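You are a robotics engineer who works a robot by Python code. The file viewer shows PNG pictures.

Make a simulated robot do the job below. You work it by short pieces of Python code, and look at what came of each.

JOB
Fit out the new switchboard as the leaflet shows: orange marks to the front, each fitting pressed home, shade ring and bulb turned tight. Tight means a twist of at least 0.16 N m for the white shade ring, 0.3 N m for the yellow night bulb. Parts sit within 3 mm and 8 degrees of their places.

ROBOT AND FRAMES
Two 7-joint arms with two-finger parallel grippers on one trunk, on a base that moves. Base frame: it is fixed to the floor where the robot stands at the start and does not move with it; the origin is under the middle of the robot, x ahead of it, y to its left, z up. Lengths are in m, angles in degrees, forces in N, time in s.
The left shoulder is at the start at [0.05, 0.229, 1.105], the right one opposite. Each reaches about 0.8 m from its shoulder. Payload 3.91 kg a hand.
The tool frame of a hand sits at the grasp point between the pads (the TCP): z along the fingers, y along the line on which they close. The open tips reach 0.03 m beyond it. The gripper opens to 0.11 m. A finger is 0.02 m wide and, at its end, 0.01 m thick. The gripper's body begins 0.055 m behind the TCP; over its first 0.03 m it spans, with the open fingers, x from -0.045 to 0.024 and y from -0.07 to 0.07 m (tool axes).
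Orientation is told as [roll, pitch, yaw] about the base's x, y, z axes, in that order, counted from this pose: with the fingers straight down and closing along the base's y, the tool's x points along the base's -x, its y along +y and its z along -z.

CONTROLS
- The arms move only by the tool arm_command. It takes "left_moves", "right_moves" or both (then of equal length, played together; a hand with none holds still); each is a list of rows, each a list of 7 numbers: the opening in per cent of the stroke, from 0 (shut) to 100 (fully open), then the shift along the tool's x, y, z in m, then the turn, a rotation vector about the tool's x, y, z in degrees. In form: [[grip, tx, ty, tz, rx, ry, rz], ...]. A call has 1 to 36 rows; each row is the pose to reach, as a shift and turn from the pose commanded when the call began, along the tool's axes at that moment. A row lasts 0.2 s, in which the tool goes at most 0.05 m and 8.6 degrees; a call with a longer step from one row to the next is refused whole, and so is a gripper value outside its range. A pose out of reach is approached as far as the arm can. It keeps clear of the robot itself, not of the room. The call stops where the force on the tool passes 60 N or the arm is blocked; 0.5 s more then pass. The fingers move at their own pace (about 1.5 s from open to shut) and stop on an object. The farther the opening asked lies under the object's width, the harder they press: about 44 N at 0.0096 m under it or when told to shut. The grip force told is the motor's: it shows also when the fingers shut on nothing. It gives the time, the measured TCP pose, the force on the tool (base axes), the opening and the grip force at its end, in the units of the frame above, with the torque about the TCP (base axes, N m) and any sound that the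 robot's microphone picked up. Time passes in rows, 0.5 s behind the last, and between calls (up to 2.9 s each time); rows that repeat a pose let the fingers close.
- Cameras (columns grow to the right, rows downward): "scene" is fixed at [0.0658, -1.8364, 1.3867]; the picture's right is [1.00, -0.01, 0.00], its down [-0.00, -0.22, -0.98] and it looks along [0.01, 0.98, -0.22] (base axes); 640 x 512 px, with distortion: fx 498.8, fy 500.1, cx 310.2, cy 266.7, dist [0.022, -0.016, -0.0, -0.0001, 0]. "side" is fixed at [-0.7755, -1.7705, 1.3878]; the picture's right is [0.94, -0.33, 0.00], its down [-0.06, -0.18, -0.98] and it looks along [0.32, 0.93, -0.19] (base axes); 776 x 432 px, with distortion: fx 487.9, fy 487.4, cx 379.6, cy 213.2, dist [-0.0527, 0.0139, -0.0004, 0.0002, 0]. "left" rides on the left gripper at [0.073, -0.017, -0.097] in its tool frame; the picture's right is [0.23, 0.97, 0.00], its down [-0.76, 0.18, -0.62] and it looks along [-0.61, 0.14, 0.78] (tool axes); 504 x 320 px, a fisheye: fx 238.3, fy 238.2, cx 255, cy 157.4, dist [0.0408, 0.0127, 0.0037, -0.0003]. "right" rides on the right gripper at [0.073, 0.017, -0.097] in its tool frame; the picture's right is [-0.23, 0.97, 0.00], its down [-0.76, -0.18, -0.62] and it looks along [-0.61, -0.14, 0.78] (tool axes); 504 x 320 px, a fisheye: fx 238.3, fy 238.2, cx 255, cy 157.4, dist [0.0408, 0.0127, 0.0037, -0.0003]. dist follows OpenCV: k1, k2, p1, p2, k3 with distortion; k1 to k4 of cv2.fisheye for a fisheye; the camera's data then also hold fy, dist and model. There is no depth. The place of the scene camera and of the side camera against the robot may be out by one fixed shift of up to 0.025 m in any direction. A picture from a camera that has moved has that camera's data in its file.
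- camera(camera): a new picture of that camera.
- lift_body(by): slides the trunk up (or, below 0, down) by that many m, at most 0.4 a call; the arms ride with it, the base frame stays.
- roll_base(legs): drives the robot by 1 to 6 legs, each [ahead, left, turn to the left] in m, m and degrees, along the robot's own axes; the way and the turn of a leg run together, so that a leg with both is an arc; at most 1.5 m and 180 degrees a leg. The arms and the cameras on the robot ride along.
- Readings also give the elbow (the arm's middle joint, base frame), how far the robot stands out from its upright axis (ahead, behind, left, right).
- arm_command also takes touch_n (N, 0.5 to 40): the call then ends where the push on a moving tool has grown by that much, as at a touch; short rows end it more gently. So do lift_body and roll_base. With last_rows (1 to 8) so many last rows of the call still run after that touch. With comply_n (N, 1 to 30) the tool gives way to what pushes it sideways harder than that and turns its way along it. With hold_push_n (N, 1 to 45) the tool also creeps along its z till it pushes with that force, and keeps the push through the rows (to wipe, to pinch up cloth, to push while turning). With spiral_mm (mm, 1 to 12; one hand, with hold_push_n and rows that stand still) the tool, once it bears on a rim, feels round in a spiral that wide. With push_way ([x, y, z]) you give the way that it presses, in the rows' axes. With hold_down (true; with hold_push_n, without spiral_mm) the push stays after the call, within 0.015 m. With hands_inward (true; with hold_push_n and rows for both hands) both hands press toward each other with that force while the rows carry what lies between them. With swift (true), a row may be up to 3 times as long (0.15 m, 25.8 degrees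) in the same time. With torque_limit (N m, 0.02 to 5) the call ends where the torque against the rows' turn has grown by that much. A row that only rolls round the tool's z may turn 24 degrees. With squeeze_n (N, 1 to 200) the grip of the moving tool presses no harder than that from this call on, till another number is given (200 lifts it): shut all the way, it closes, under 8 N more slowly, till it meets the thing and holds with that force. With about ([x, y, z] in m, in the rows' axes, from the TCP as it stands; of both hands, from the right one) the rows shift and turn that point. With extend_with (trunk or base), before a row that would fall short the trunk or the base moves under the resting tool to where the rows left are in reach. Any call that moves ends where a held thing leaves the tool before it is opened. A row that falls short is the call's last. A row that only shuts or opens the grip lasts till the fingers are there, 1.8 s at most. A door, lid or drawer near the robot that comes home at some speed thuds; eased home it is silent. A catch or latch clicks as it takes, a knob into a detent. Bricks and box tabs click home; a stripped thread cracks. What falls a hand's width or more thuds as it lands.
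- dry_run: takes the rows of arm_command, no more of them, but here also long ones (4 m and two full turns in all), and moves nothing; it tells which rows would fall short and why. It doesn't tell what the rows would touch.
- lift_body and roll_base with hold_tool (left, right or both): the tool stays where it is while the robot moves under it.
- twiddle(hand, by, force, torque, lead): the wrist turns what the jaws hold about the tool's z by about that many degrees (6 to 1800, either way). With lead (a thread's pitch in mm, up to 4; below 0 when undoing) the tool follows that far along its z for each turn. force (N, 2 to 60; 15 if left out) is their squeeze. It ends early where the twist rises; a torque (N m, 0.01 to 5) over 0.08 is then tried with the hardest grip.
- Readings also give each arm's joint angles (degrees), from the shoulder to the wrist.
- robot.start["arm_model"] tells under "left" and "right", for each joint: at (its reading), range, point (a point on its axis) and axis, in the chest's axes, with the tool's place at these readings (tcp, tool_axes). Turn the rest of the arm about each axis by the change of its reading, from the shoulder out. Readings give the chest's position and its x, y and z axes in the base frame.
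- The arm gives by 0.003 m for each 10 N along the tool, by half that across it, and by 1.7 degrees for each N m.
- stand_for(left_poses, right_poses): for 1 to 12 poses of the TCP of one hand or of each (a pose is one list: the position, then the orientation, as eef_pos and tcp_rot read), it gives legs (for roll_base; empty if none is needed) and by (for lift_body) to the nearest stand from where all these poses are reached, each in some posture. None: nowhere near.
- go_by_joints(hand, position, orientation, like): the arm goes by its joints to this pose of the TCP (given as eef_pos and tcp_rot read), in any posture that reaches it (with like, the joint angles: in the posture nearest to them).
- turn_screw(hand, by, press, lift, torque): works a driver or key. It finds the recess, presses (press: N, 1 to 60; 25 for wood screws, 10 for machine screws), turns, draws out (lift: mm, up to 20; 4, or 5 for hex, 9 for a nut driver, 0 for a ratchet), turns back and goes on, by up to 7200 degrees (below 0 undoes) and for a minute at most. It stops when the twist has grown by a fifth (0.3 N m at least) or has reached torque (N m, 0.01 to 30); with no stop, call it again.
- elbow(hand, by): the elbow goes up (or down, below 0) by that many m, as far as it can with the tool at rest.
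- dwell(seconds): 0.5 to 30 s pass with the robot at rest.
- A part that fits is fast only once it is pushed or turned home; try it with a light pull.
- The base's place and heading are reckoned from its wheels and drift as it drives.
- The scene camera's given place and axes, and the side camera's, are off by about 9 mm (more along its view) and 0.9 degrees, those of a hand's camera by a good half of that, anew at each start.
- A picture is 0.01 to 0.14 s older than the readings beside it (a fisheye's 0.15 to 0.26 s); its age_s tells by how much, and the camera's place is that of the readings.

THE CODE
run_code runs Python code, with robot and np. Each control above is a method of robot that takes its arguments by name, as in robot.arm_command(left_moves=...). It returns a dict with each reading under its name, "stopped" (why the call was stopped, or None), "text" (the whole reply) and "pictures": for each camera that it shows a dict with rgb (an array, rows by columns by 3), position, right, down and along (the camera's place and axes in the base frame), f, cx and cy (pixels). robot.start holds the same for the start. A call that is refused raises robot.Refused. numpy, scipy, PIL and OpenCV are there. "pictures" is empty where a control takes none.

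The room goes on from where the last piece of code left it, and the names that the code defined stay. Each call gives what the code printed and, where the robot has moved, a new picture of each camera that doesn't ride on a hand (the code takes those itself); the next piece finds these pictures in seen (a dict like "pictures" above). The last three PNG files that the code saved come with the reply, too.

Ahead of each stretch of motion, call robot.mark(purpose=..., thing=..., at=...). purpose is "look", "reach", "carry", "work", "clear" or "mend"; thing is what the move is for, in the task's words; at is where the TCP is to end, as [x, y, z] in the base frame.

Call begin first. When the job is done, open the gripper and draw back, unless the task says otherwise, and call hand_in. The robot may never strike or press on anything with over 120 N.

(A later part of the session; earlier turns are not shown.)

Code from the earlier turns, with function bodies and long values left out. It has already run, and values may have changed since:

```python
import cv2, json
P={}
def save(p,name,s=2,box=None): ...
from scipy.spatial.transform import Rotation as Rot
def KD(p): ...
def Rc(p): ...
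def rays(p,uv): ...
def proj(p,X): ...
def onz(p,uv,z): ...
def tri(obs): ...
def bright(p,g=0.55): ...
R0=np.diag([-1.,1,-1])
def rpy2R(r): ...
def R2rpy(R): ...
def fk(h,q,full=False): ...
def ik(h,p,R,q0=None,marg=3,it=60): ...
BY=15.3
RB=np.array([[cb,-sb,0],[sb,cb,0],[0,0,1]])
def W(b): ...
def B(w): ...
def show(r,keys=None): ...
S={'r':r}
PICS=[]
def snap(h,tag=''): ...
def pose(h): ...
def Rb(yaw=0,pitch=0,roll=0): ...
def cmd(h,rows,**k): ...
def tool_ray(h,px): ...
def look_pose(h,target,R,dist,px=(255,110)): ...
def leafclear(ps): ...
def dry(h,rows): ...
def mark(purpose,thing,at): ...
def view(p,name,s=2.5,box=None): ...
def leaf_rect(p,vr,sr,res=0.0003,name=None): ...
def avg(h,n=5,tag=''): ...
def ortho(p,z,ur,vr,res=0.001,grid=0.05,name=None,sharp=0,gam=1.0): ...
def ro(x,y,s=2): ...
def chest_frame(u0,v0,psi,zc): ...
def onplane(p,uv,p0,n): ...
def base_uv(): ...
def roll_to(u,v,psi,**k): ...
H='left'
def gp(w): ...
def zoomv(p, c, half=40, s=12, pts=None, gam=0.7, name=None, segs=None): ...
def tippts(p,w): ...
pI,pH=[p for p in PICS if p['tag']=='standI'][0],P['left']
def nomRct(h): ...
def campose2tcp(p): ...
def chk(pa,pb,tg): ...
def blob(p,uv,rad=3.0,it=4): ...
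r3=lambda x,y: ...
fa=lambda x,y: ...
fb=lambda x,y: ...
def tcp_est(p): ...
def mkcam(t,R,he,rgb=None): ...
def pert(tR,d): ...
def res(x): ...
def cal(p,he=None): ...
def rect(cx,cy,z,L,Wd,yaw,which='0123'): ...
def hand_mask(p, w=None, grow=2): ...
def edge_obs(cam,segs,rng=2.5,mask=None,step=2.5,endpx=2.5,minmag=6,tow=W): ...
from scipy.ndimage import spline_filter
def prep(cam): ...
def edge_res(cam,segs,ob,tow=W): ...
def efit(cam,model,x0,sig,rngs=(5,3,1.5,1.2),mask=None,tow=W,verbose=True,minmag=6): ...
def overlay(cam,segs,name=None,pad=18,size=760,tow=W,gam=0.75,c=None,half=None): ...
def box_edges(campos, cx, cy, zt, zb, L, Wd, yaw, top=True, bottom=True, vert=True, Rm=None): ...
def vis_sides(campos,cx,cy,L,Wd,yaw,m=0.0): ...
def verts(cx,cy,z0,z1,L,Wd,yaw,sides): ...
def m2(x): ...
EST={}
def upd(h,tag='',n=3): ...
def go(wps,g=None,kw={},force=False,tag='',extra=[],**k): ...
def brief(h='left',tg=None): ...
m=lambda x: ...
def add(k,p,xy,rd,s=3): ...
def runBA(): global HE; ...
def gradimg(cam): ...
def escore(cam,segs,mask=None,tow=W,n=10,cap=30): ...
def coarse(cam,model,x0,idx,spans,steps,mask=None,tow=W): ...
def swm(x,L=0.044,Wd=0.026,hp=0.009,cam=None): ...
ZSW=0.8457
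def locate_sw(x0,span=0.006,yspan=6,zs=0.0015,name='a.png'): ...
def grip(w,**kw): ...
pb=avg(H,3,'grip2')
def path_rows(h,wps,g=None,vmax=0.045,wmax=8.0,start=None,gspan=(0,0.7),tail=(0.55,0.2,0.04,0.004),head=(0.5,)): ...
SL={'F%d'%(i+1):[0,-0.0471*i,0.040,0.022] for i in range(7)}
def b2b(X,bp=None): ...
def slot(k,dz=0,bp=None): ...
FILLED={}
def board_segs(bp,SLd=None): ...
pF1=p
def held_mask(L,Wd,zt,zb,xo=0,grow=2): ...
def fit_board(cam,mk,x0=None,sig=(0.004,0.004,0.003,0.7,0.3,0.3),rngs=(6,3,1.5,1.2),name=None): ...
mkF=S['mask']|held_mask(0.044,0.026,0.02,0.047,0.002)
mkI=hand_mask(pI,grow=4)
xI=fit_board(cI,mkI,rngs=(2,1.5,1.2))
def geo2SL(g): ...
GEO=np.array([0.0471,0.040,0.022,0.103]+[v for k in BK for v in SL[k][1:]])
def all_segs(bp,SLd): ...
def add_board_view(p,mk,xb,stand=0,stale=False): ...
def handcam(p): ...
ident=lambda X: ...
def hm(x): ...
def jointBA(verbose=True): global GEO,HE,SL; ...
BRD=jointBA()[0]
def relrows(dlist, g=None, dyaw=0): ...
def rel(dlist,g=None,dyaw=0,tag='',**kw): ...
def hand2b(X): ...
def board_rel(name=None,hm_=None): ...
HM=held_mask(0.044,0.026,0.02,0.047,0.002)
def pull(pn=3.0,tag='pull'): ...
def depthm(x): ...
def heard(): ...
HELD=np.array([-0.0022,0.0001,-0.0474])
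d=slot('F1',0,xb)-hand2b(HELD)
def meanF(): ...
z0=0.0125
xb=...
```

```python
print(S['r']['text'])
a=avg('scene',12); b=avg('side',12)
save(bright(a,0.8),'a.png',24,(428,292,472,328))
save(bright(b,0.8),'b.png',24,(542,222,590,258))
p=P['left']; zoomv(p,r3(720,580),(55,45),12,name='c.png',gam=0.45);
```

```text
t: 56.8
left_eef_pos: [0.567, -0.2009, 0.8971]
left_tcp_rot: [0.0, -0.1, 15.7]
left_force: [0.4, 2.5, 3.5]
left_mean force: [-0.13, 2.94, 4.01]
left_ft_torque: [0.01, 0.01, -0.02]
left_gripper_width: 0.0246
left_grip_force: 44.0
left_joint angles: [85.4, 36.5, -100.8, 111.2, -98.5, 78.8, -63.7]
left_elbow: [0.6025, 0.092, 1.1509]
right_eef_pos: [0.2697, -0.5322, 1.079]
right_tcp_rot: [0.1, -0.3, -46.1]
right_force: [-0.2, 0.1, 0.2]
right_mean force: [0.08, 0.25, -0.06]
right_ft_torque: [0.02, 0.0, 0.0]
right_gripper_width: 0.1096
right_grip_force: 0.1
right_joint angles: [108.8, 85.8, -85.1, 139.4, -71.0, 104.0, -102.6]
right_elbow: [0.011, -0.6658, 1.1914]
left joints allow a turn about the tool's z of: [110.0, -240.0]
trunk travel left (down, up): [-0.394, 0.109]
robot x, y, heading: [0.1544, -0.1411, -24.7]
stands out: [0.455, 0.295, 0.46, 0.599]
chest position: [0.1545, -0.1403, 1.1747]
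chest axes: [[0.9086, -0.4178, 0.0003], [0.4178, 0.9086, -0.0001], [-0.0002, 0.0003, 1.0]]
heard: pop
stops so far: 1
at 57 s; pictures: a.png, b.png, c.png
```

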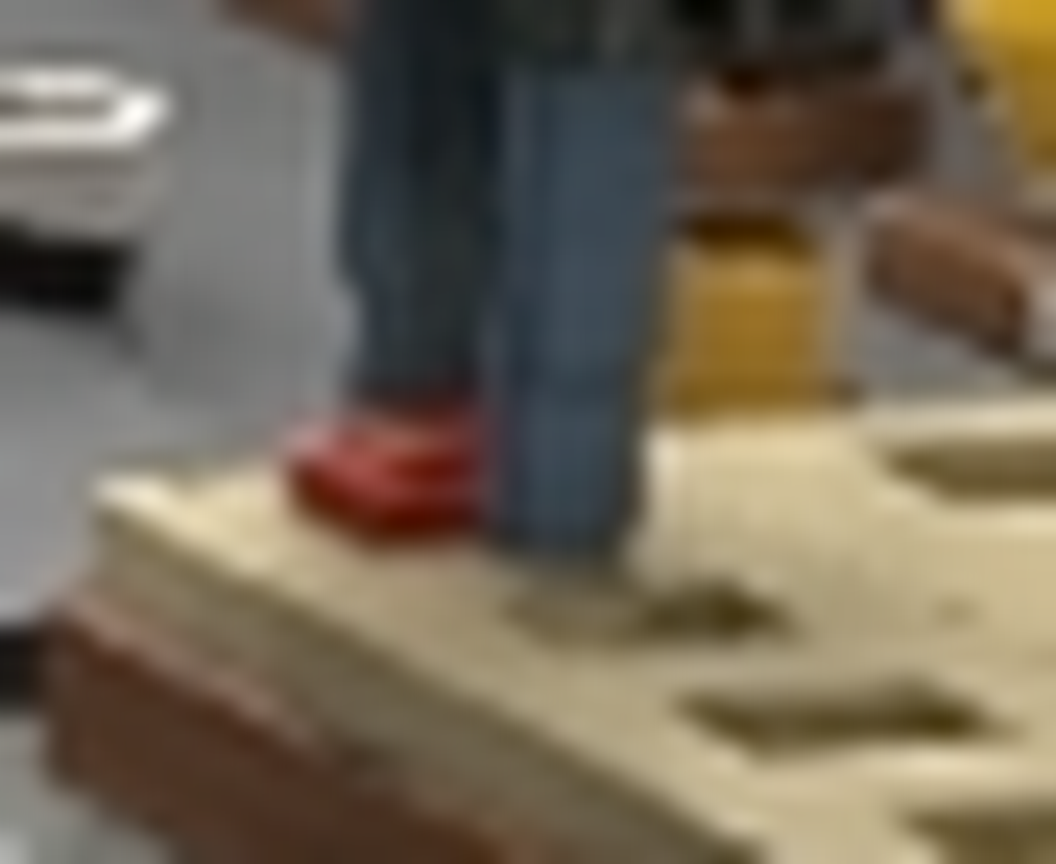

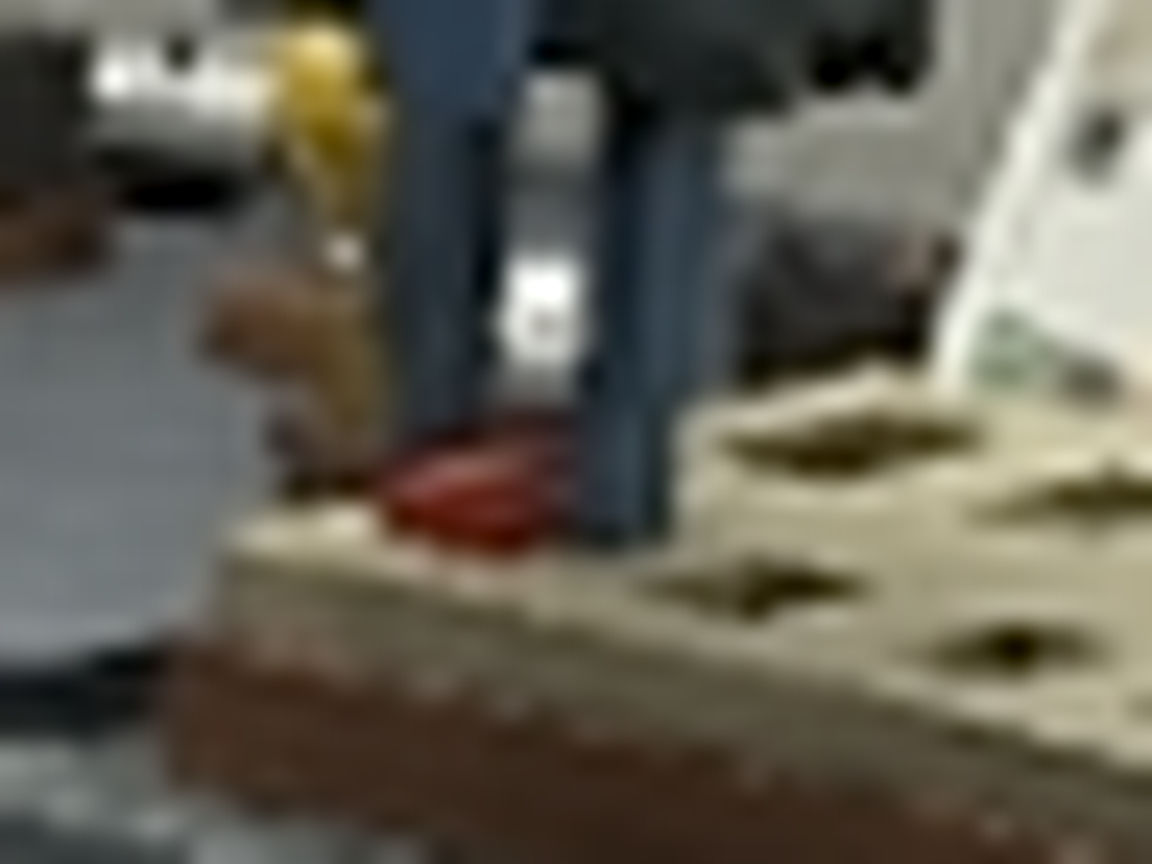

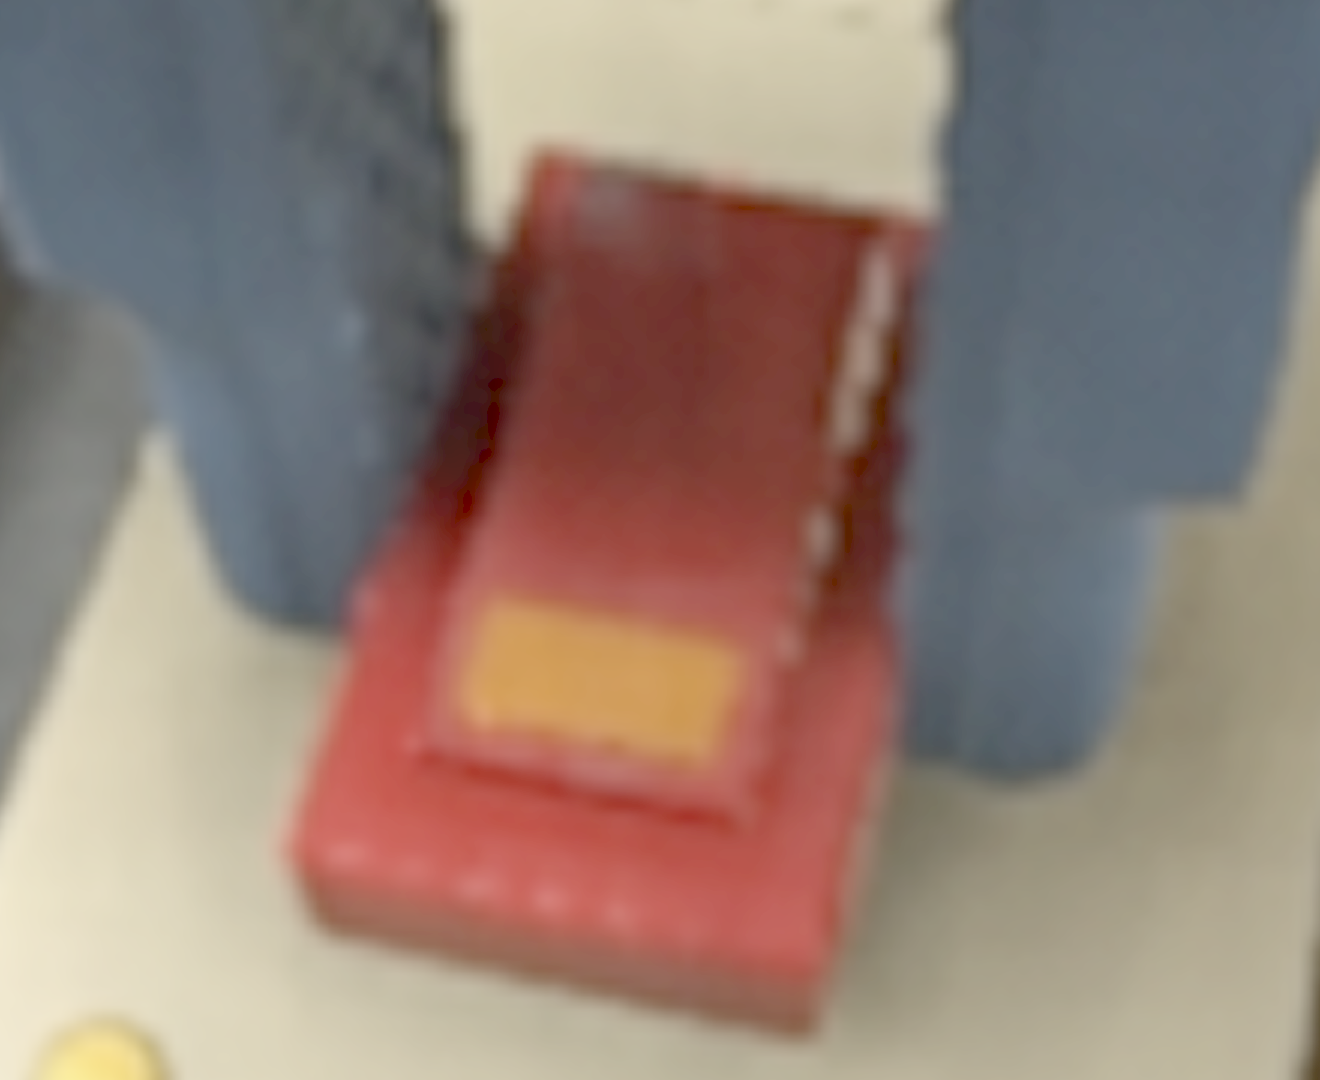

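```python
mark('mend','red switch',W(slot('F1',0.0365)))
R=EST[H][1]; up=lambda z,dv=0:(R.T@W([0,dv,z])).tolist()
cmd(H,[[gp(0.031)]+up(0.0012)+[0,0,0],[gp(0.031)]+up(0.0035,0.0005)+[0,0,0],[gp(0.031)]+up(0.0052,0.0007)+[0,0,0],[gp(0.031)]+up(0.0052,0.0007)+[0,0,0]]); p=upd(H,'regrip open'); brief(); xb=board_rel(hm_=HM)
x,sc_=locate_sw([*slot('F1',0.0095,xb),0.2],0,name='a.png',zs=0.003); print('switch in board',(x[:3]-xb[:3])*1000)
p=grip(0); xb=board_rel(hm_=HM)
mark('work','red switch',W(slot('F1',0.0365)))
p=rel([[0,0,0]]*4,hold_push_n=15,tag='F1 press'); xb=board_rel(hm_=HM)
```

```text
t=57.7 uvz [ 0.4939 -0.3423  0.9008] rpy [ 0.1  0.  -0.1] F [-0.1  1.3 -0.5] T [-0.03 -0.    0.  ] w 0.0308 g 0.0 q [86, 37, -101, 112, -98, 79, -64] zc 1.1748 
   >> left joints allow a turn about the tool's z of: [100.0, -240.0]
fit [ 0.4919 -0.3419  0.8654  0.2055  0.0936 -0.0226] n 299 rms 0.13 per edge 
TCP in board frame (mm) [ 2.04 -0.38 35.33]
fit [ 0.4928 -0.3416  0.8732  0.4412] n 71 rms 0.36 per edge [13, 16, 17, 9, 16]
score 4.39
switch in board [0.856  0.2979 7.7308]
t=58.3 uvz [ 0.494  -0.3422  0.9009] rpy [ 0.1  0.  -0.1] F [ 0.1 -0.2 -0.2] T [-0.06  0.03 -0.03] w 0.0245 g 44.0 q [86, 37, -101, 112, -98, 79, -64] zc 1.1748 
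   >> left joints allow a turn about the tool's z of: [100.0, -240.0]
fit [ 0.4921 -0.3418  0.8646  0.1859  0.0935 -0.0201] n 304 rms 0.15 per edge 
TCP in board frame (mm) [ 1.95 -0.33 36.31]
t=59.3 uvz [ 0.4941 -0.3422  0.9009] rpy [ 0.1 -0.1 -0.1] F [ 0.2  4.  15.8] T [ 0.12  0.07 -0.02] w 0.0245 g 44.3 q [86, 37, -100, 111, -98, 79, -64] zc 1.1743 
   >> left joints allow a turn about the tool's z of: [110.0, -240.0]
   >> heard: snap
fit [ 0.492  -0.3418  0.8648  0.2136  0.1334 -0.0271] n 304 rms 0.14 per edge 
TCP in board frame (mm) [ 2.18 -0.26 36.18]
at 59 s; pictures: scene, side, a.png
```

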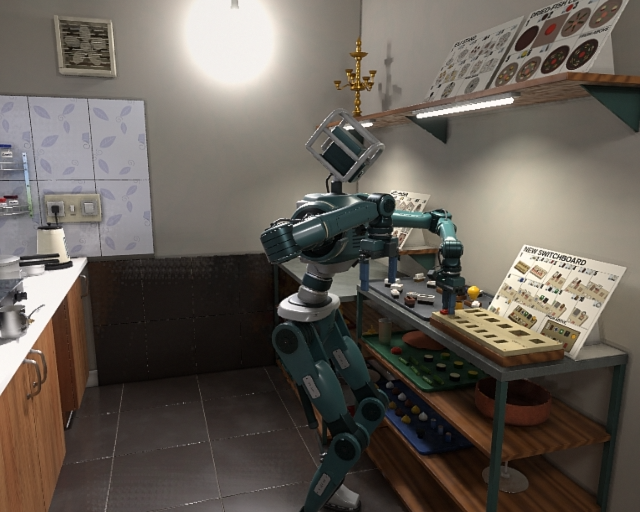

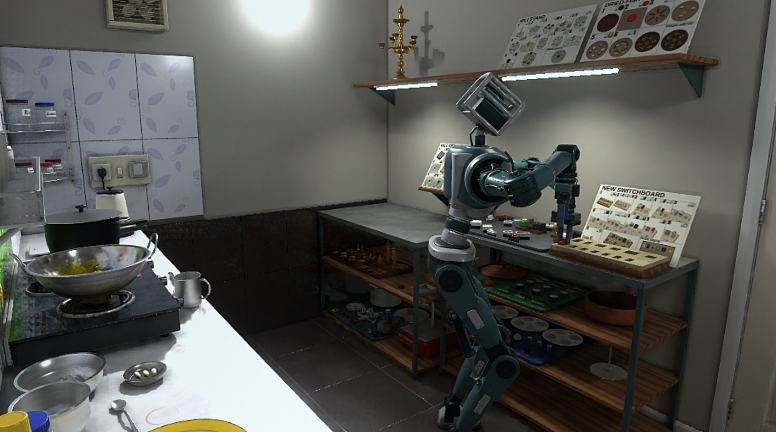

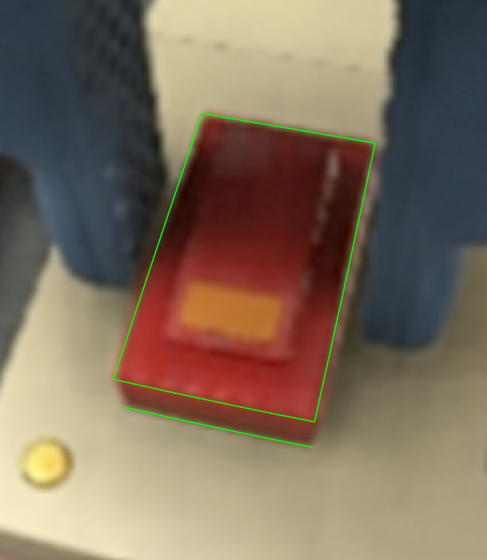

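```python
def pull(pn=3.5,tag='pull',k=0.00043):
    F=B(S['r']['left_force']); z=(F[2]+pn)*k; lat=F[:2]*0.00015
    p=rel([[lat[0]*f,lat[1]*f,z*f] for f in (0.5,0.88,1,1)],tag=tag); print('mean',meanF()); return p
p=pull(); xb=board_rel(hm_=HM)
```

```text
t=60.2 uvz [ 0.4942 -0.3425  0.9007] rpy [-0.  -0.  -0.1] F [-1.3 -3.4 -5.5] T [-0.13  0.02 -0.02] w 0.0245 g 44.4 q [86, 37, -100, 112, -98, 79, -64] zc 1.1742 
   >> left joints allow a turn about the tool's z of: [100.0, -240.0]
mean [-1.3358 -3.3669 -5.5   ]
fit [ 0.492  -0.3423  0.8645  0.2271  0.1659 -0.0607] n 304 rms 0.14 per edge 
TCP in board frame (mm) [ 2.26 -0.12 36.25]
at 60 s; pictures: scene, side
```

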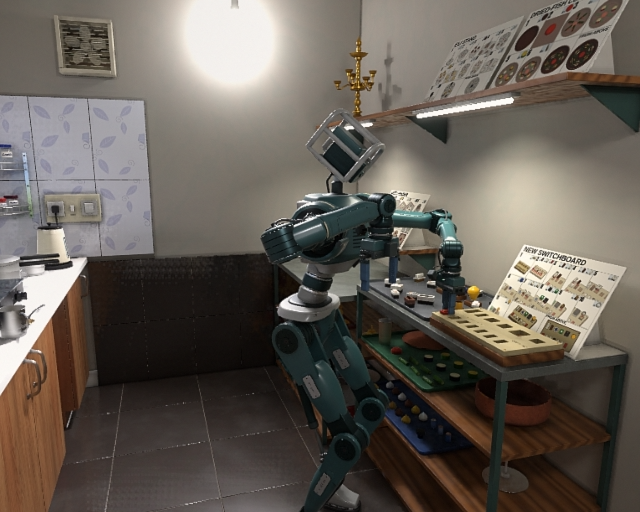

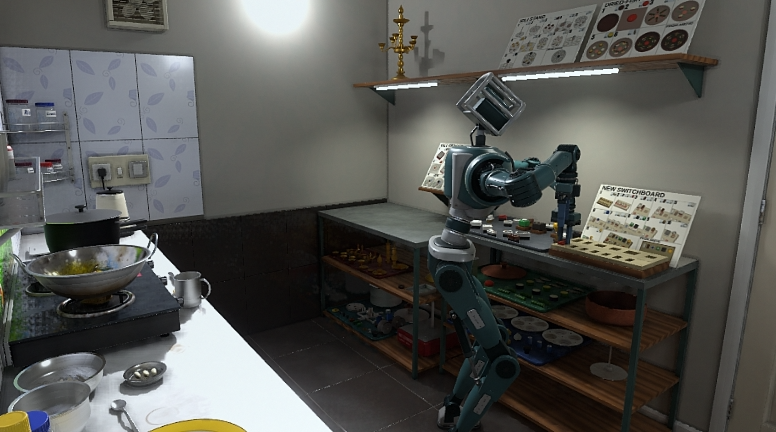

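```python
def orange_in_board(p):
    cam=cal(p); xb=efit(cam,board_segs,BRD,(0.004,0.004,0.003,0.7,0.3,0.3),rngs=(5,2.5,1.2),mask=hand_mask(p)|HM,verbose=False)
    uv=blob(p,r3(703,614),12,6); return (B(onz(cam,[uv],xb[2]+0.0125))[0]-xb[:3])*1000
print(orange_in_board([p for p in PICS if p['tag']=='F1 ease'][-1]),orange_in_board(P['left']))
FILLED['F1']=(0.044,0.026,0.015)
def pull(pn=3.0,tag='pull',k=0.00040):
    F=B(S['r']['left_force']); z=(F[2]+pn)*k
    p=rel([[0,0,z*f] for f in (0.5,0.88,1,1)],tag=tag); print('mean',meanF()); return p
def leave(wps,w_open,w_end,tag='',**k):
    rows=path_rows(H,wps,gp(w_end),start=EST[H],**k)
    g0=gp(w_open); N=len(rows)
    for i,r_ in enumerate(rows): r_[0]=float(g0+(gp(w_end)-g0)*np.clip(((i+1)/N-0.25)/0.4,0,1))
    rows=[[g0,0,0,0,0,0,0]]+rows
    if not dry(H,rows): raise RuntimeError('out of reach')
    cmd(H,rows); p=upd(H,tag); brief(H,wps[-1]); return p
cI=cal(pI); print('swd',B(onz(cI,[r3(63,776)],0.8457)),'swc',B(onz(cI,[r3(484,638)],0.8457)))
ortho(cI,0.8457,(0.55,0.88),(-0.35,0.30),0.0005,grid=0.025,name='b.png')
q=B(onz(cI,[r3(63,776)],0.8457))[0]
p0=B(EST[H][0]); tg=np.array([q[0],q[1],0.907])
mark('reach','white switch',W([q[0],q[1],0.8724]))
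p=leave([(W(p0+[0.002,0.004,0.035]),Rb(3)),(W([0.60,-0.10,0.985]),Rb(62)),(W(tg+[-0.008,-0.018,0.03]),Rb(122)),(W(tg),Rb(130))],0.034,0.04,tag='swd hover'); view(p,'l.png',2)
x,sc_=locate_sw([q[0],q[1],ZSW,-50],0.007,9)
```

```text
[-10.9192   0.5612  12.5   ] [-10.8191   0.827   12.5   ]
swd [[0.7178 0.1418 0.8457]] swc [[ 0.6959 -0.2123  0.8457]]
t=65.7 uvz [0.7155 0.1429 0.9081] rpy [  0.1   0.2 130.3] F [0.1 0.5 1.1] T [ 0.01 -0.   -0.01] w 0.0398 g 0.0 q [93, 106, -105, 90, -91, 77, -26] zc 1.1735 ('err', [-2.3, 1.1, 1.1])
   >> left joints allow a turn about the tool's z of: [140.0, -190.0]
fit [  0.7163   0.1458   0.8475 -53.7281] n 77 rms 0.29 per edge [13, 20, 12, 19, 13]
score 5.46
at 66 s; pictures: scene, side, b.png, l.png, a.png
```

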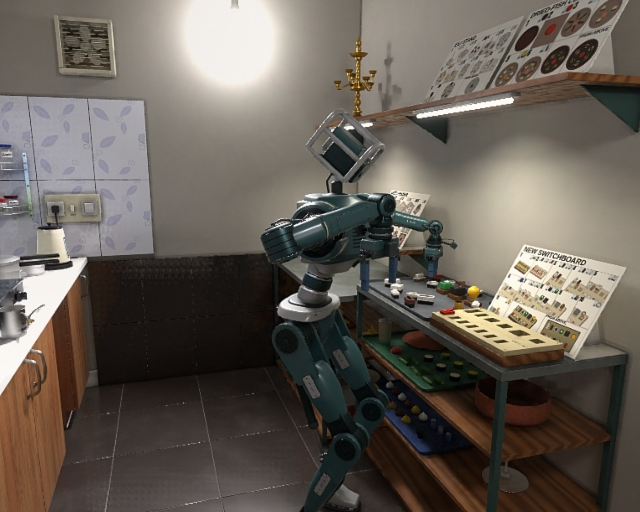

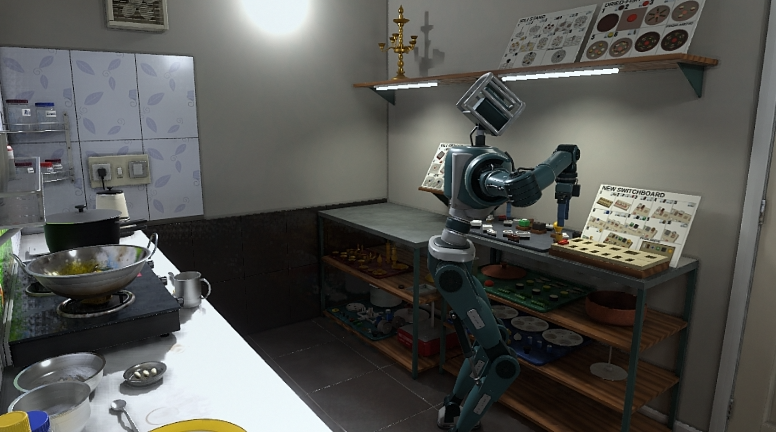

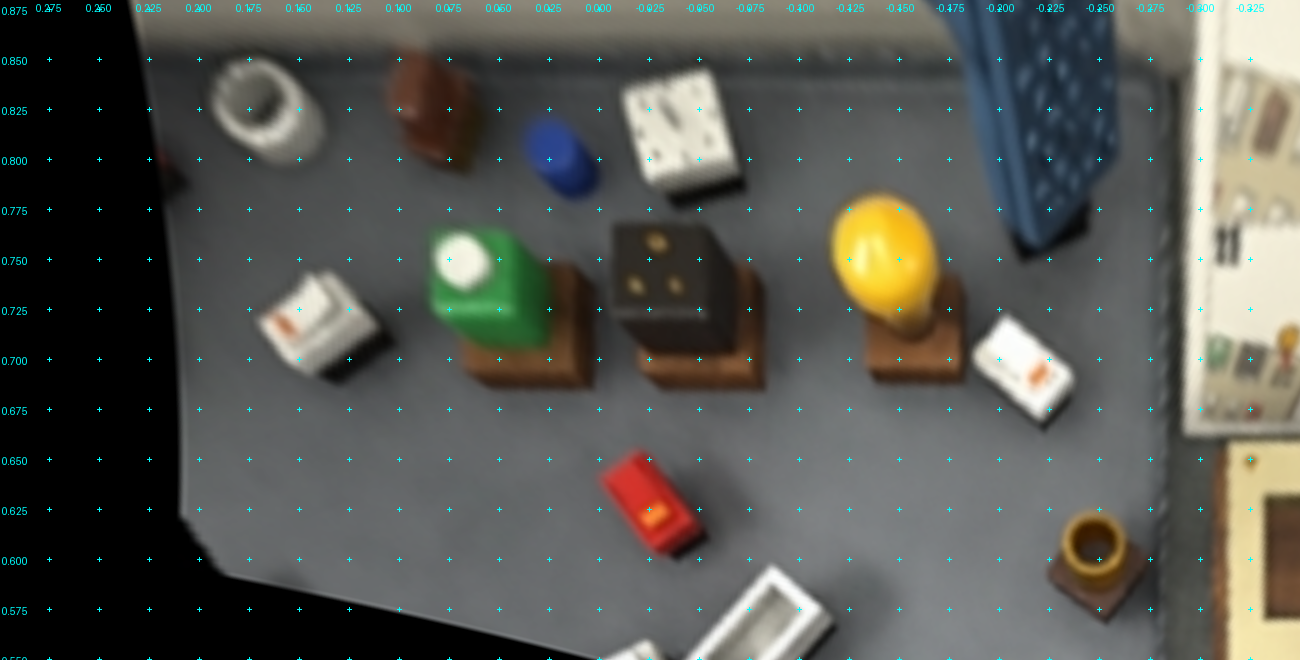

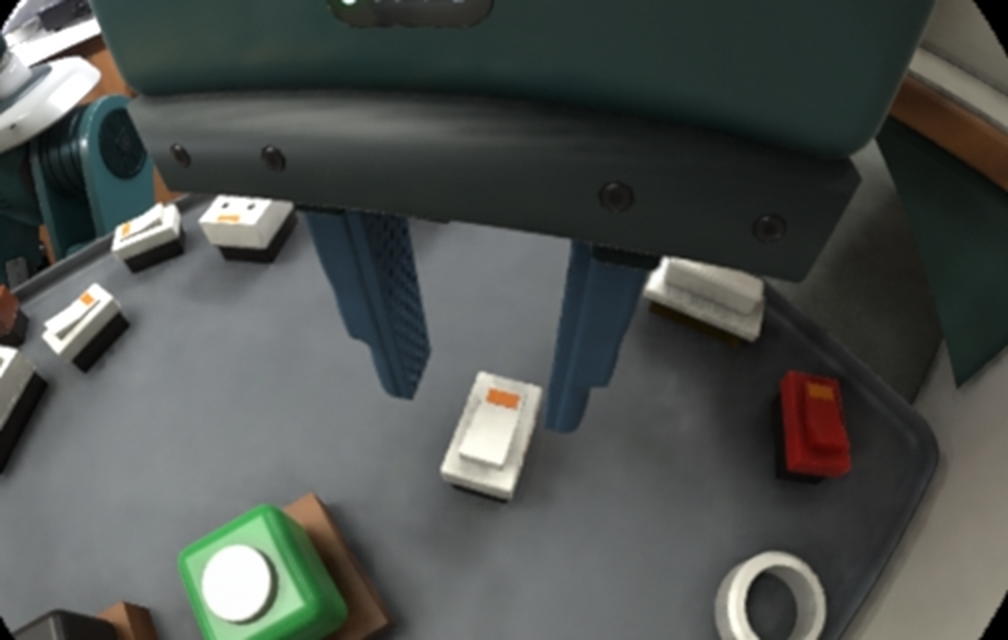

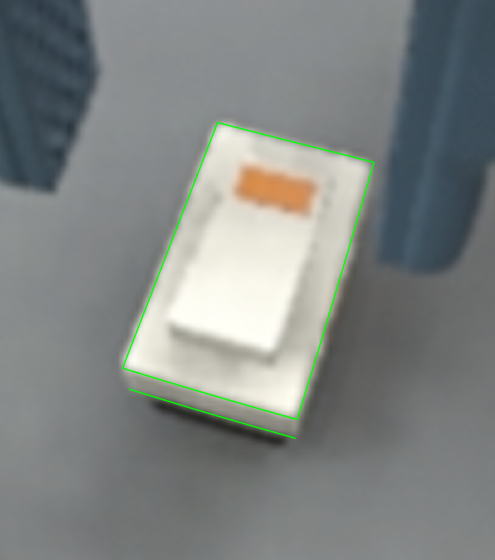

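```python
def near_yaw(a):
    cur=R2rpy(EST[H][1])[2]-BY
    return cur+(a-cur+90)%180-90
def grasp_sw(x,thing,zg=0.8727):
    x,_=locate_sw([x[0],x[1],ZSW+0.0005,x[3]],0,zs=0.0003,name=None)
    ps=(W([x[0],x[1],zg]),Rb(near_yaw(x[3]))); mark('reach',thing,ps[0])
    p=go([ps],vmax=0.022,tag='low',tail=(0.5,0.12,0.02))
    x,sc_=locate_sw([x[0],x[1],ZSW+0.0005,x[3]],0.003,3,0.002)
    if sc_>3.0 and np.hypot(*(x[:2]-B(EST[H][0])[:2]))<0.005:
        grip(0); return True
    print('NOT THERE'); return False
def hm(x):
    cx,cy,z,yaw,L,hp,hb,ins,Wd=x
    return rect(cx,cy,z,L,Wd,yaw)+rect(cx,cy,z-hp,L,Wd,yaw,'2')+rect(cx,cy,z-hp-hb,L-2*ins,Wd-2*ins,yaw,'2')
def inhand_sw(p,z0=-0.0267,name='b.png',zs=0.003):
    hc=handcam(p); mk=hand_mask(p,grow=1)
    x=coarse(hc,hm,[0,0,z0,0,0.0438,0.0098,0.0145,0.0022,0.0261],[0],[0.005],[0.0005],mk,ident)
    x=efit(hc,hm,x,[0.003,0.001,zs,1,0.00002,0.001,0.001,0.0001,0.00002],rngs=(2,1.5,1.2),mask=mk,tow=ident)
    if name: overlay(hc,hm(x),name,tow=ident,gam=0.7,size=560)
    return x
if grasp_sw(x,'white switch'):
    xh=inhand_sw(P['left']); print('tcp z',B(EST[H][0])[2])
    print('ref red',inhand_sw(pb,-0.0237,None)[:3],inhand_sw([p for p in PICS if p['tag']=='pull'][-1],-0.0268,None)[:3])
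```

```text
fit [  0.7162   0.1459   0.8471 -53.722 ] n 77 rms 0.3 per edge [13, 20, 12, 19, 13]
score 5.46
t=67.0 uvz [0.7172 0.1472 0.8724] rpy [ -0.    0.1 126.3] F [-0.8  0.  -0.1] T [-0.01 -0.03  0.04] w 0.0398 g 0.0 q [90, 104, -111, 87, -89, 70, -31] zc 1.1735 ('err', [1.0, 1.3, -0.3])
   >> left joints allow a turn about the tool's z of: [140.0, -200.0]
fit [  0.7173   0.146    0.8471 -53.8119] n 93 rms 0.45 per edge [17, 24, 14, 22, 16]
score 5.43
t=67.8 uvz [0.717  0.1472 0.8724] rpy [ -0.    0.1 126.3] F [1.1 0.7 1.2] T [-0.04  0.    0.  ] w 0.0244 g 44.1 q [90, 104, -111, 87, -89, 70, -31] zc 1.1735 
   >> left joints allow a turn about the tool's z of: [140.0, -200.0]
fit [-0.0016  0.     -0.0245 -0.0742  0.0438  0.0088  0.0142  0.0022  0.0261] n 67 rms 0.17 per edge [11, 4, 17, 7, 16, 12]
tcp z 0.872366818681708
fit [-0.0023  0.0004 -0.0236 -0.3492  0.0438  0.0098  0.0145  0.0022  0.0261] n 67 rms 0.18 per edge [11, 5, 17, 6, 16, 12]
fit [-0.0015  0.0004 -0.0278  0.2132  0.0438  0.0091  0.0159  0.0022  0.0261] n 70 rms 0.34 per edge [11, 6, 17, 8, 16, 12]
ref red [-0.0023  0.0004 -0.0236] [-0.0015  0.0004 -0.0278]
at 68 s; pictures: scene, side, a.png, b.png
```

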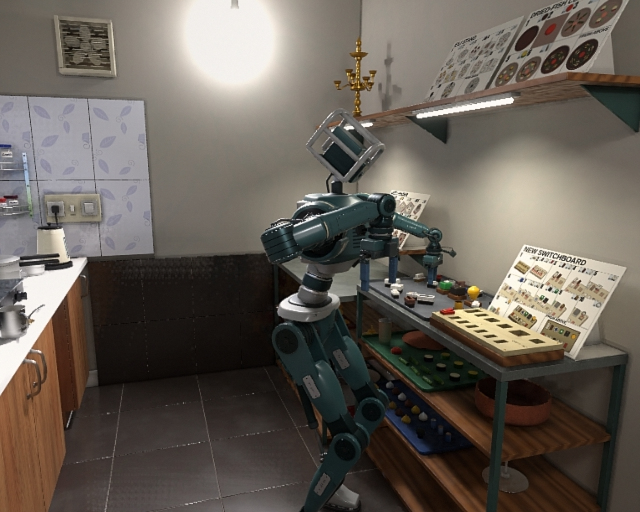

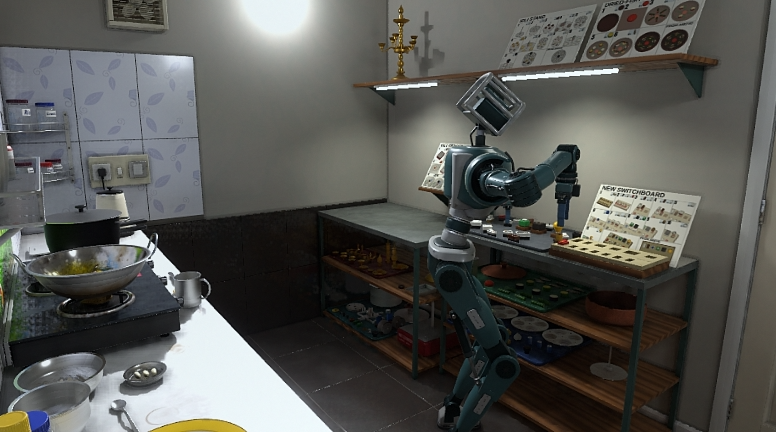

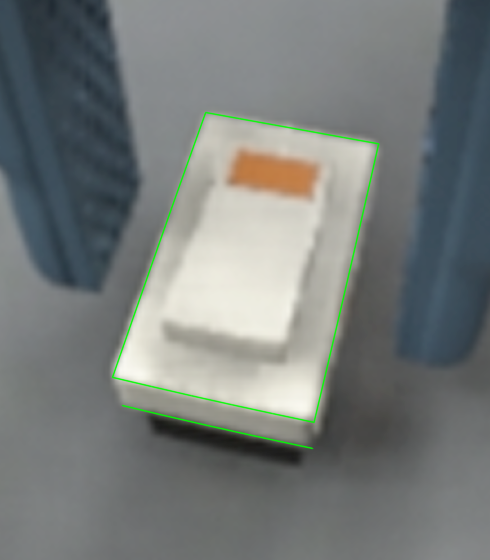

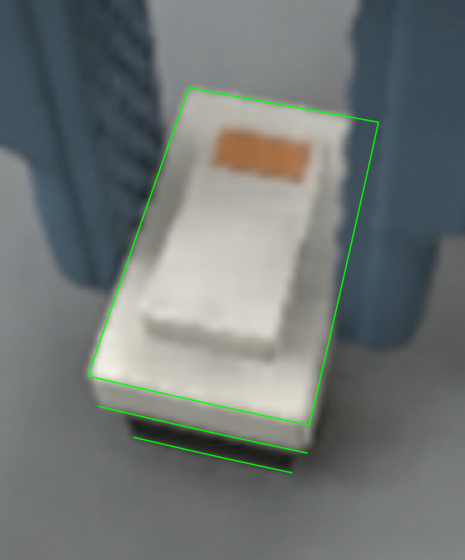

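```python
def gam_cam(c,g):
    d=dict(c); d['sp']=[spline_filter(255*(c['rgb'][...,k]/255.)**g,3) for k in range(3)]; return d
def fm(x):
    segs=[s for i in range(1,5) for s in rect(0,-GEO[0]*i,0,x[6],x[7],0)]
    return list(b2b(np.array(segs).reshape(-1,3),x[:6]).reshape(-1,2,3))
pP=[p for p in PICS if p['tag']=='F1 press'][-1]
for g in (1,1.6,2.2):
    for pp,mk in [(pI,mkI),(pF1,mkF),(pP,hand_mask(pP)|HM)]:
        c=gam_cam(cal(pp),g); xb_=efit(c,board_segs,BRD,(0.004,0.004,0.003,0.7,0.3,0.3),rngs=(4,2,1.2),mask=mk,verbose=False)
        x=efit(c,fm,np.r_[xb_,0.0405,0.0224],[0.002,0.002,0.00005,0.3,0.01,0.01,0.002,0.002],rngs=(1.5,1.2),mask=mk,verbose=False); print(g,pp['tag'],x[6:]*1000)
    for pp,z0 in [(pb,-0.0237),(P['left'],-0.0267)]:
        hc=gam_cam(handcam(pp),g)
        x=efit(hc,hm,[-0.0015,0,z0,0,0.0438,0.0098,0.0145,0.0022,0.0261],[0.003,0.001,0.00002,1,0.002,0.001,0.001,0.0001,0.002],rngs=(2,1.5,1.2),mask=hand_mask(pp,grow=1),tow=ident,minmag=3)
```

```text
1 standI [39.9936 21.9164]
1 F1 hover [40.5475 22.4649]
1 F1 press [40.5639 22.5818]
fit [-0.0022  0.0004 -0.0237 -0.4679  0.0438  0.0098  0.0145  0.0022  0.0262] n 68 rms 0.18 per edge [11, 5, 17, 7, 16, 12]
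fit [-0.0003  0.0003 -0.0267 -0.115   0.0445  0.009   0.0143  0.0022  0.0267] n 67 rms 0.16 per edge [11, 4, 17, 7, 16, 12]
1.6 standI [40.6629 22.7201]
1.6 F1 hover [40.845  22.7496]
1.6 F1 press [40.8068 22.833 ]
fit [-0.0021  0.0006 -0.0237 -0.1444  0.044   0.0095  0.0152  0.0022  0.0257] n 67 rms 0.17 per edge [11, 5, 17, 6, 16, 12]
fit [-0.0003  0.0008 -0.0267 -0.0611  0.0444  0.0087  0.0151  0.0022  0.0257] n 67 rms 0.16 per edge [11, 5, 17, 7, 16, 11]
2.2 standI [41.1329 23.3056]
2.2 F1 hover [41.0563 22.9586]
2.2 F1 press [40.9928 23.0147]
fit [-0.002   0.0008 -0.0237  0.1153  0.044   0.0093  0.0158  0.0022  0.0253] n 68 rms 0.2 per edge [12, 6, 17, 6, 16, 11]
fit [-0.0003  0.0008 -0.0267 -0.04    0.0442  0.0087  0.0157  0.0022  0.0255] n 66 rms 0.16 per edge [11, 5, 16, 8, 15, 11]
at 68 s; pictures: none, as the robot has not moved
```

```python
def prep(cam):
    if 'sp' not in cam:
        lin=(cam['rgb']/255.)**2.1*255; cam['sp']=[spline_filter(lin[...,k],3) for k in range(3)]
    return cam
_eo=edge_obs
def edge_obs(cam,segs,rng=2.5,mask=None,step=2.5,endpx=2.5,minmag=3,tow=W): return _eo(cam,segs,rng,mask,step,endpx,min(minmag,3),tow)
def filled_mask(cam,bp,grow=2):
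    m=np.zeros((320,504),np.uint8)
    for k,(L,Wd,h) in FILLED.items():
        a,b=SL[k][:2]; pts=b2b([[a+i*L/2,b+j*Wd/2,z] for i in(-1,0,1) for j in(-1,0,1) for z in(0,h)],bp)
        q=proj(cam,W(pts)).clip(-2000,2000); cv2.fillConvexPoly(m,cv2.convexHull(q.round().astype(np.int32)),1)
    return cv2.dilate(m,np.ones((2*grow+1,2*grow+1),np.uint8))>0
BW=dict(u0=-0.0425,u1=0.1595,v0=-0.3515,v1=0.031)
def board_rel(name=None,hm_=None,rngs=(5,2.5,1.2),sig=(0.004,0.004,0.002,0.5,0.2,0.2),x0=None):
    x0=BRD if x0 is None else x0
    mk=S['mask']|filled_mask(S['cam'],x0,4)
    if hm_ is not None: mk=mk|hm_
    xb=fit_board(S['cam'],mk,x0=x0,sig=sig,rngs=rngs,name=name); S['bmask']=mk; S['xb']=xb
    t=B(EST[H][0]); Rm=Rot.from_euler('xyz',[xb[4],xb[5],xb[3]],degrees=True).as_matrix(); S['tb']=(t-xb[:3])@Rm
    print('TCP in board frame (mm)',(S['tb']*1000).round(2)); return xb
F_=FILLED; FILLED={}; BOBS=[]; add_board_view(pI,mkI,xI); add_board_view(pF1,mkF,fit_board(cal(pF1),mkF,rngs=(3,1.2))); FILLED=F_
xh=inhand_sw(P['left'],-0.0265,zs=0.0003)
HELD=np.array([xh[0]-0.0002,0.0002,xh[2]-0.0242]); HM=held_mask(0.044,0.026,0.019,0.05,-xh[0]); print(HELD)
def hover_pose(k,yaw,gap=0.007,pitch=0,z0=0.0):
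    R=Rb(yaw+BRD[3],pitch); return W(slot(k,gap+z0))-R@R0.T@HELD,R
p0=B(EST[H][0]); hv=hover_pose('F2',180); tg=B(hv[0])
mark('carry','white switch',W(slot('F2',0.036)))
p=go([(W(p0+[-0.003,-0.002,0.04]),Rb(127)),(W([0.62,-0.05,0.965]),Rb(148)),(W(tg+[0.003,0.02,0.03]),Rb(177)),hv],tag='F2 hover'); view(p,'l.png',2)
xb=board_rel('a.png',HM)
```

```text
fit [ 0.4909 -0.3432  0.8637  0.1967  0.094  -0.0528] n 347 rms 0.31 per edge 
fit [-0.0006  0.0006 -0.0263 -0.2816  0.0438  0.0088  0.0156  0.0022  0.0261] n 68 rms 0.3 per edge [11, 5, 17, 7, 16, 12]
[-0.0008  0.0002 -0.0505]
t=71.8 uvz [ 0.4885 -0.3885  0.92  ] rpy [  -0.2   -0.2 -179.9] F [-0.9 -0.6 -0.7] T [0.   0.   0.01] w 0.0244 g 44.0 q [88, 28, -98, 103, -94, 81, 115] zc 1.1723 ('err', [-2.0, 1.6, -1.1])
   >> left joints allow a turn about the tool's z of: [280.0, -60.0]
fit [ 0.489  -0.3423  0.8636  0.2224 -0.2269 -0.1253] n 314 rms 0.37 per edge 
TCP in board frame (mm) [ -0.61 -46.41  56.17]
at 72 s; pictures: scene, side, b.png, l.png, a.png
```

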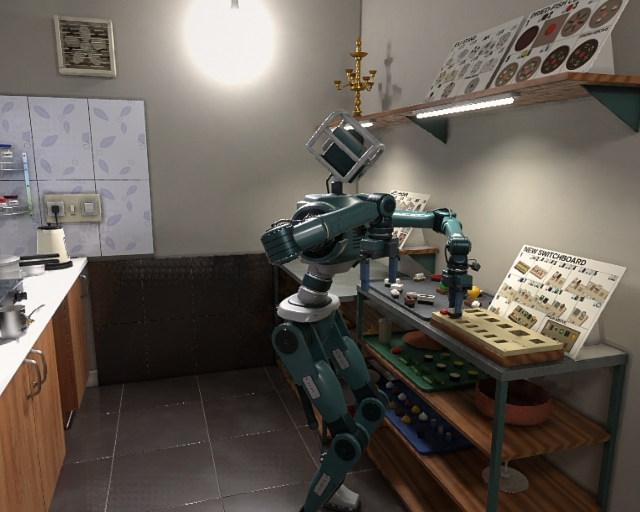

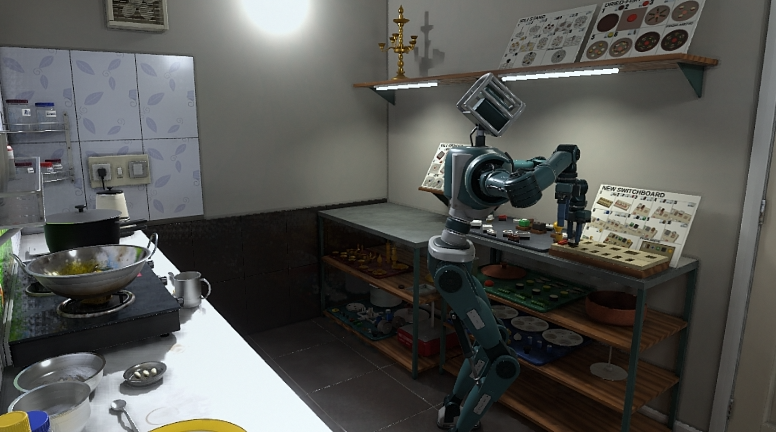

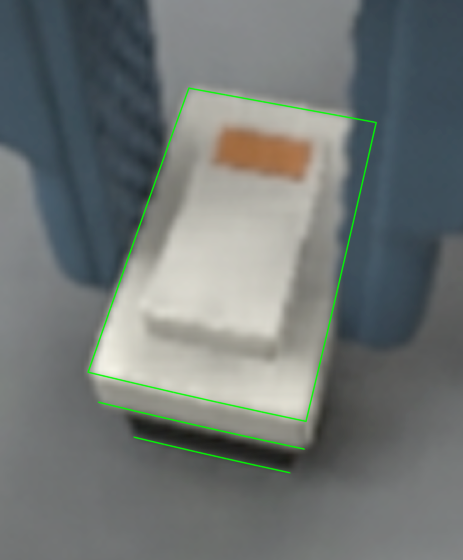

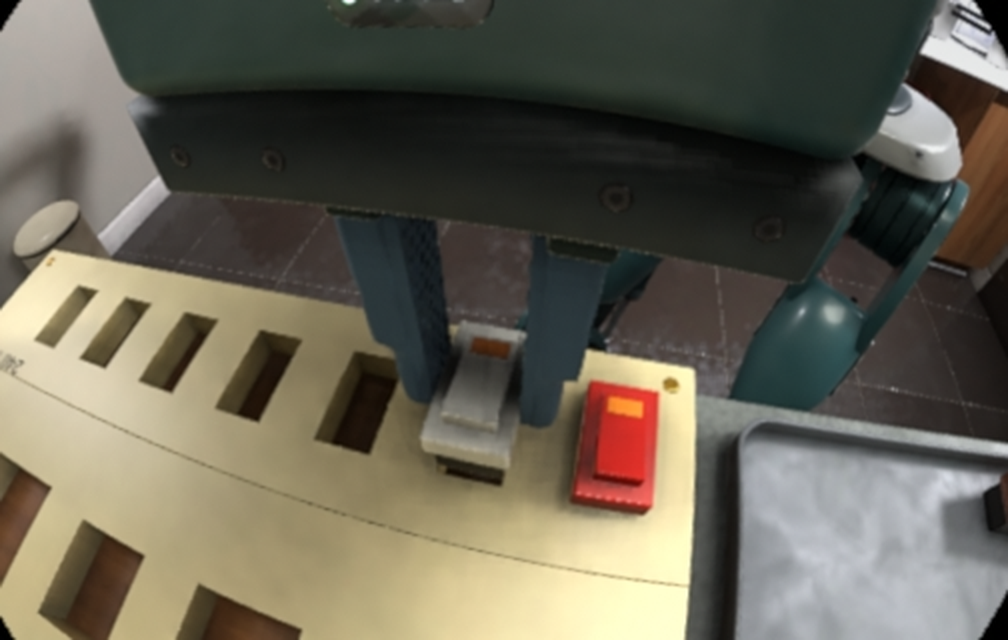

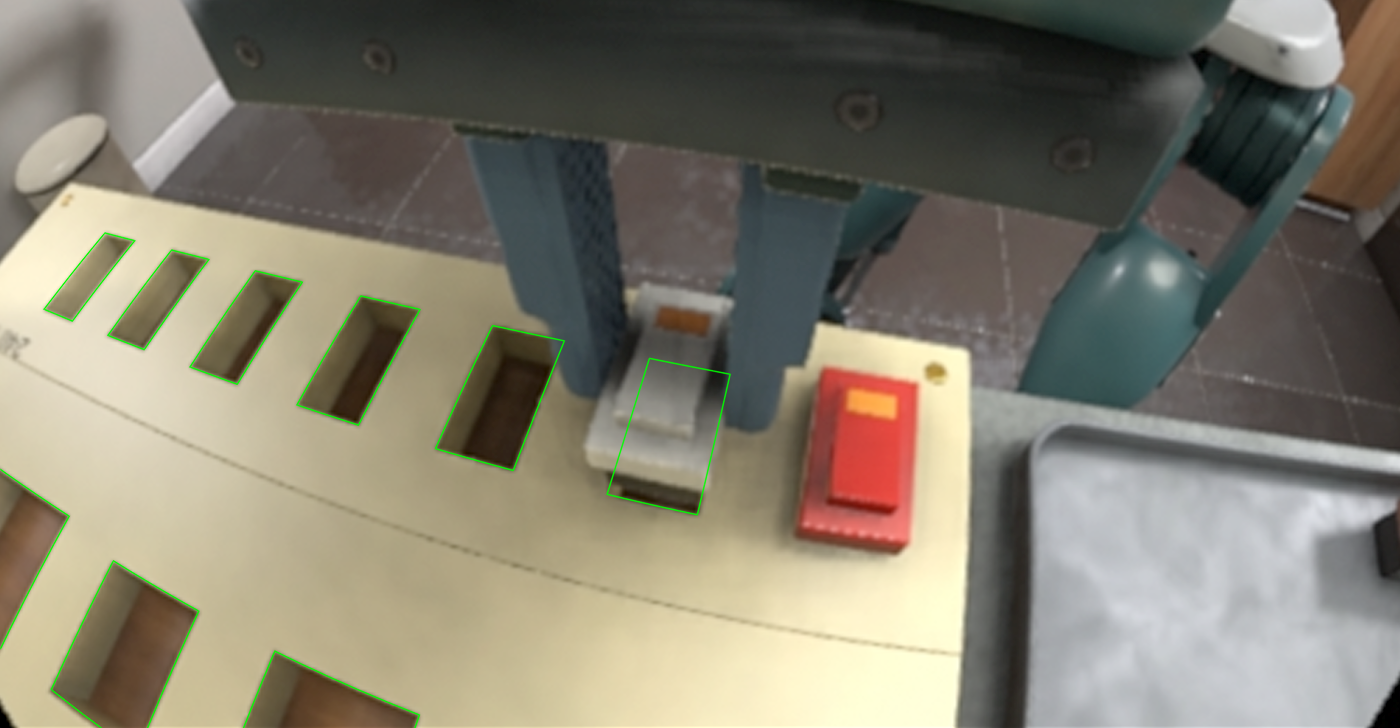

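```python
pF2=P['left']; add_board_view(pF2,S['bmask'],xb)
BRD=jointBA(False)[0]
def refs():
    F_=dict(FILLED); FILLED.clear()
    for pp in [[p for p in PICS if p['tag']=='F1 ease'][-1],[p for p in PICS if p['tag']=='pull'][0]]:
        xb_=efit(cal(pp),board_segs,BRD,(0.004,0.004,0.002,0.5,0.2,0.2),rngs=(5,2.5,1.2),mask=hand_mask(pp)|held_mask(0.044,0.026,0.019,0.05,0.002),verbose=False)
        Rm=Rot.from_euler('xyz',[xb_[4],xb_[5],xb_[3]],degrees=True).as_matrix(); print(pp['tag'],((B(tcp_est(pp)[0])-xb_[:3])@Rm*1000).round(2))
    FILLED.update(F_)
    inhand_sw(pb,-0.0237,None,zs=0.003)
refs()
S['cam']=cal(pF2); xb=board_rel(None,HM)
pg=[p for p in PICS if p['tag']=='grip'][-1]; xh=inhand_sw(pg,-0.0265,zs=0.003,name=None)
```

```text
last step 0.001 he [ 0.62 -3.62 -1.22 -0.11  0.25 -0.3 ] [0.44 0.33 0.69 0.09 0.12 0.11] ft [-0.28  0.53]
board [array([ 0.4903, -0.3425,  0.8652,  0.1486])] sd z 0.94
geo [  46.98   41.     22.88  102.91    0.09   61.08   28.71  -47.98   46.71   25.03 -104.02   40.62   41.   -168.03   40.68   36.72 -236.1    48.8    48.78
 -309.5    33.     33.  ]
F1 ease [ 3.06 -0.29 32.27]
pull [ 3.23  0.18 36.12]
fit [-0.0026  0.0006 -0.0229 -0.2144  0.0438  0.0094  0.0157  0.0022  0.0261] n 67 rms 0.31 per edge [11, 5, 17, 6, 16, 12]
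fit [ 0.4899 -0.342   0.8655  0.152  -0.0423 -0.023 ] n 319 rms 0.09 per edge 
TCP in board frame (mm) [ -1.51 -46.47  54.44]
fit [-0.0012  0.0005 -0.0252 -0.3301  0.0438  0.0087  0.0156  0.0022  0.0261] n 68 rms 0.3 per edge [11, 5, 17, 7, 16, 12]
at 72 s; pictures: none, as the robot has not moved
```

```python
ZTIP=0.0323
def align(k,xb,z0=0.0):
    t,R=EST[H]; Rh=RB.T@R@R0.T
    part=B(t)+Rh@HELD; d=slot(k,z0,xb)-part
    yaw=np.degrees(np.arctan2(Rh[1,0],Rh[0,0]))+HYAW; dy=(xb[3]-yaw+45)%90-45
    print('to go (mm)',(d*1000).round(2),'dyaw',round(dy,2)); return d,dy
HYAW=0
def insert(k,xb,depth=0.015,f=16,z0=0.0,thing=None,over=0.004):
    d,dy=align(k,xb,z0)
    zs=[d[2]*0.35,d[2]*0.75]+list(np.arange(d[2]-0.0015,d[2]-depth-f*0.00048-over,-0.004))
    p=rel([[d[0],d[1],z] for z in zs],dyaw=float(dy),touch_n=f,tag=k+' in'); return p
HELD=np.array([-0.0012,0.0003,-0.0256-0.024])
p=insert('F2',xb); hd=heard(); xb=board_rel(None,HM)
```

```text
to go (mm) [ 0.5  -0.43 -4.84] dyaw 0.03
t=74.2 uvz [ 0.4889 -0.3891  0.9007] rpy [  -0.2    0.1 -180. ] F [-1.4  4.5  3.7] T [-0.01 -0.11  0.  ] w 0.0244 g 44.1 q [86, 28, -100, 102, -96, 80, 115] zc 1.1721 
   >> left joints allow a turn about the tool's z of: [280.0, -60.0]
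   >> heard: snap
   >> stopped in row 9 (left hand): the force on the tool changed by as much as was asked; the commanded pose now lies on the row's line, as far along as the tool got
fit [ 0.4906 -0.3423  0.8663  0.0234  0.0281 -0.0223] n 309 rms 0.09 per edge 
TCP in board frame (mm) [ -1.7  -46.83  34.35]
at 74 s; pictures: scene, side
```

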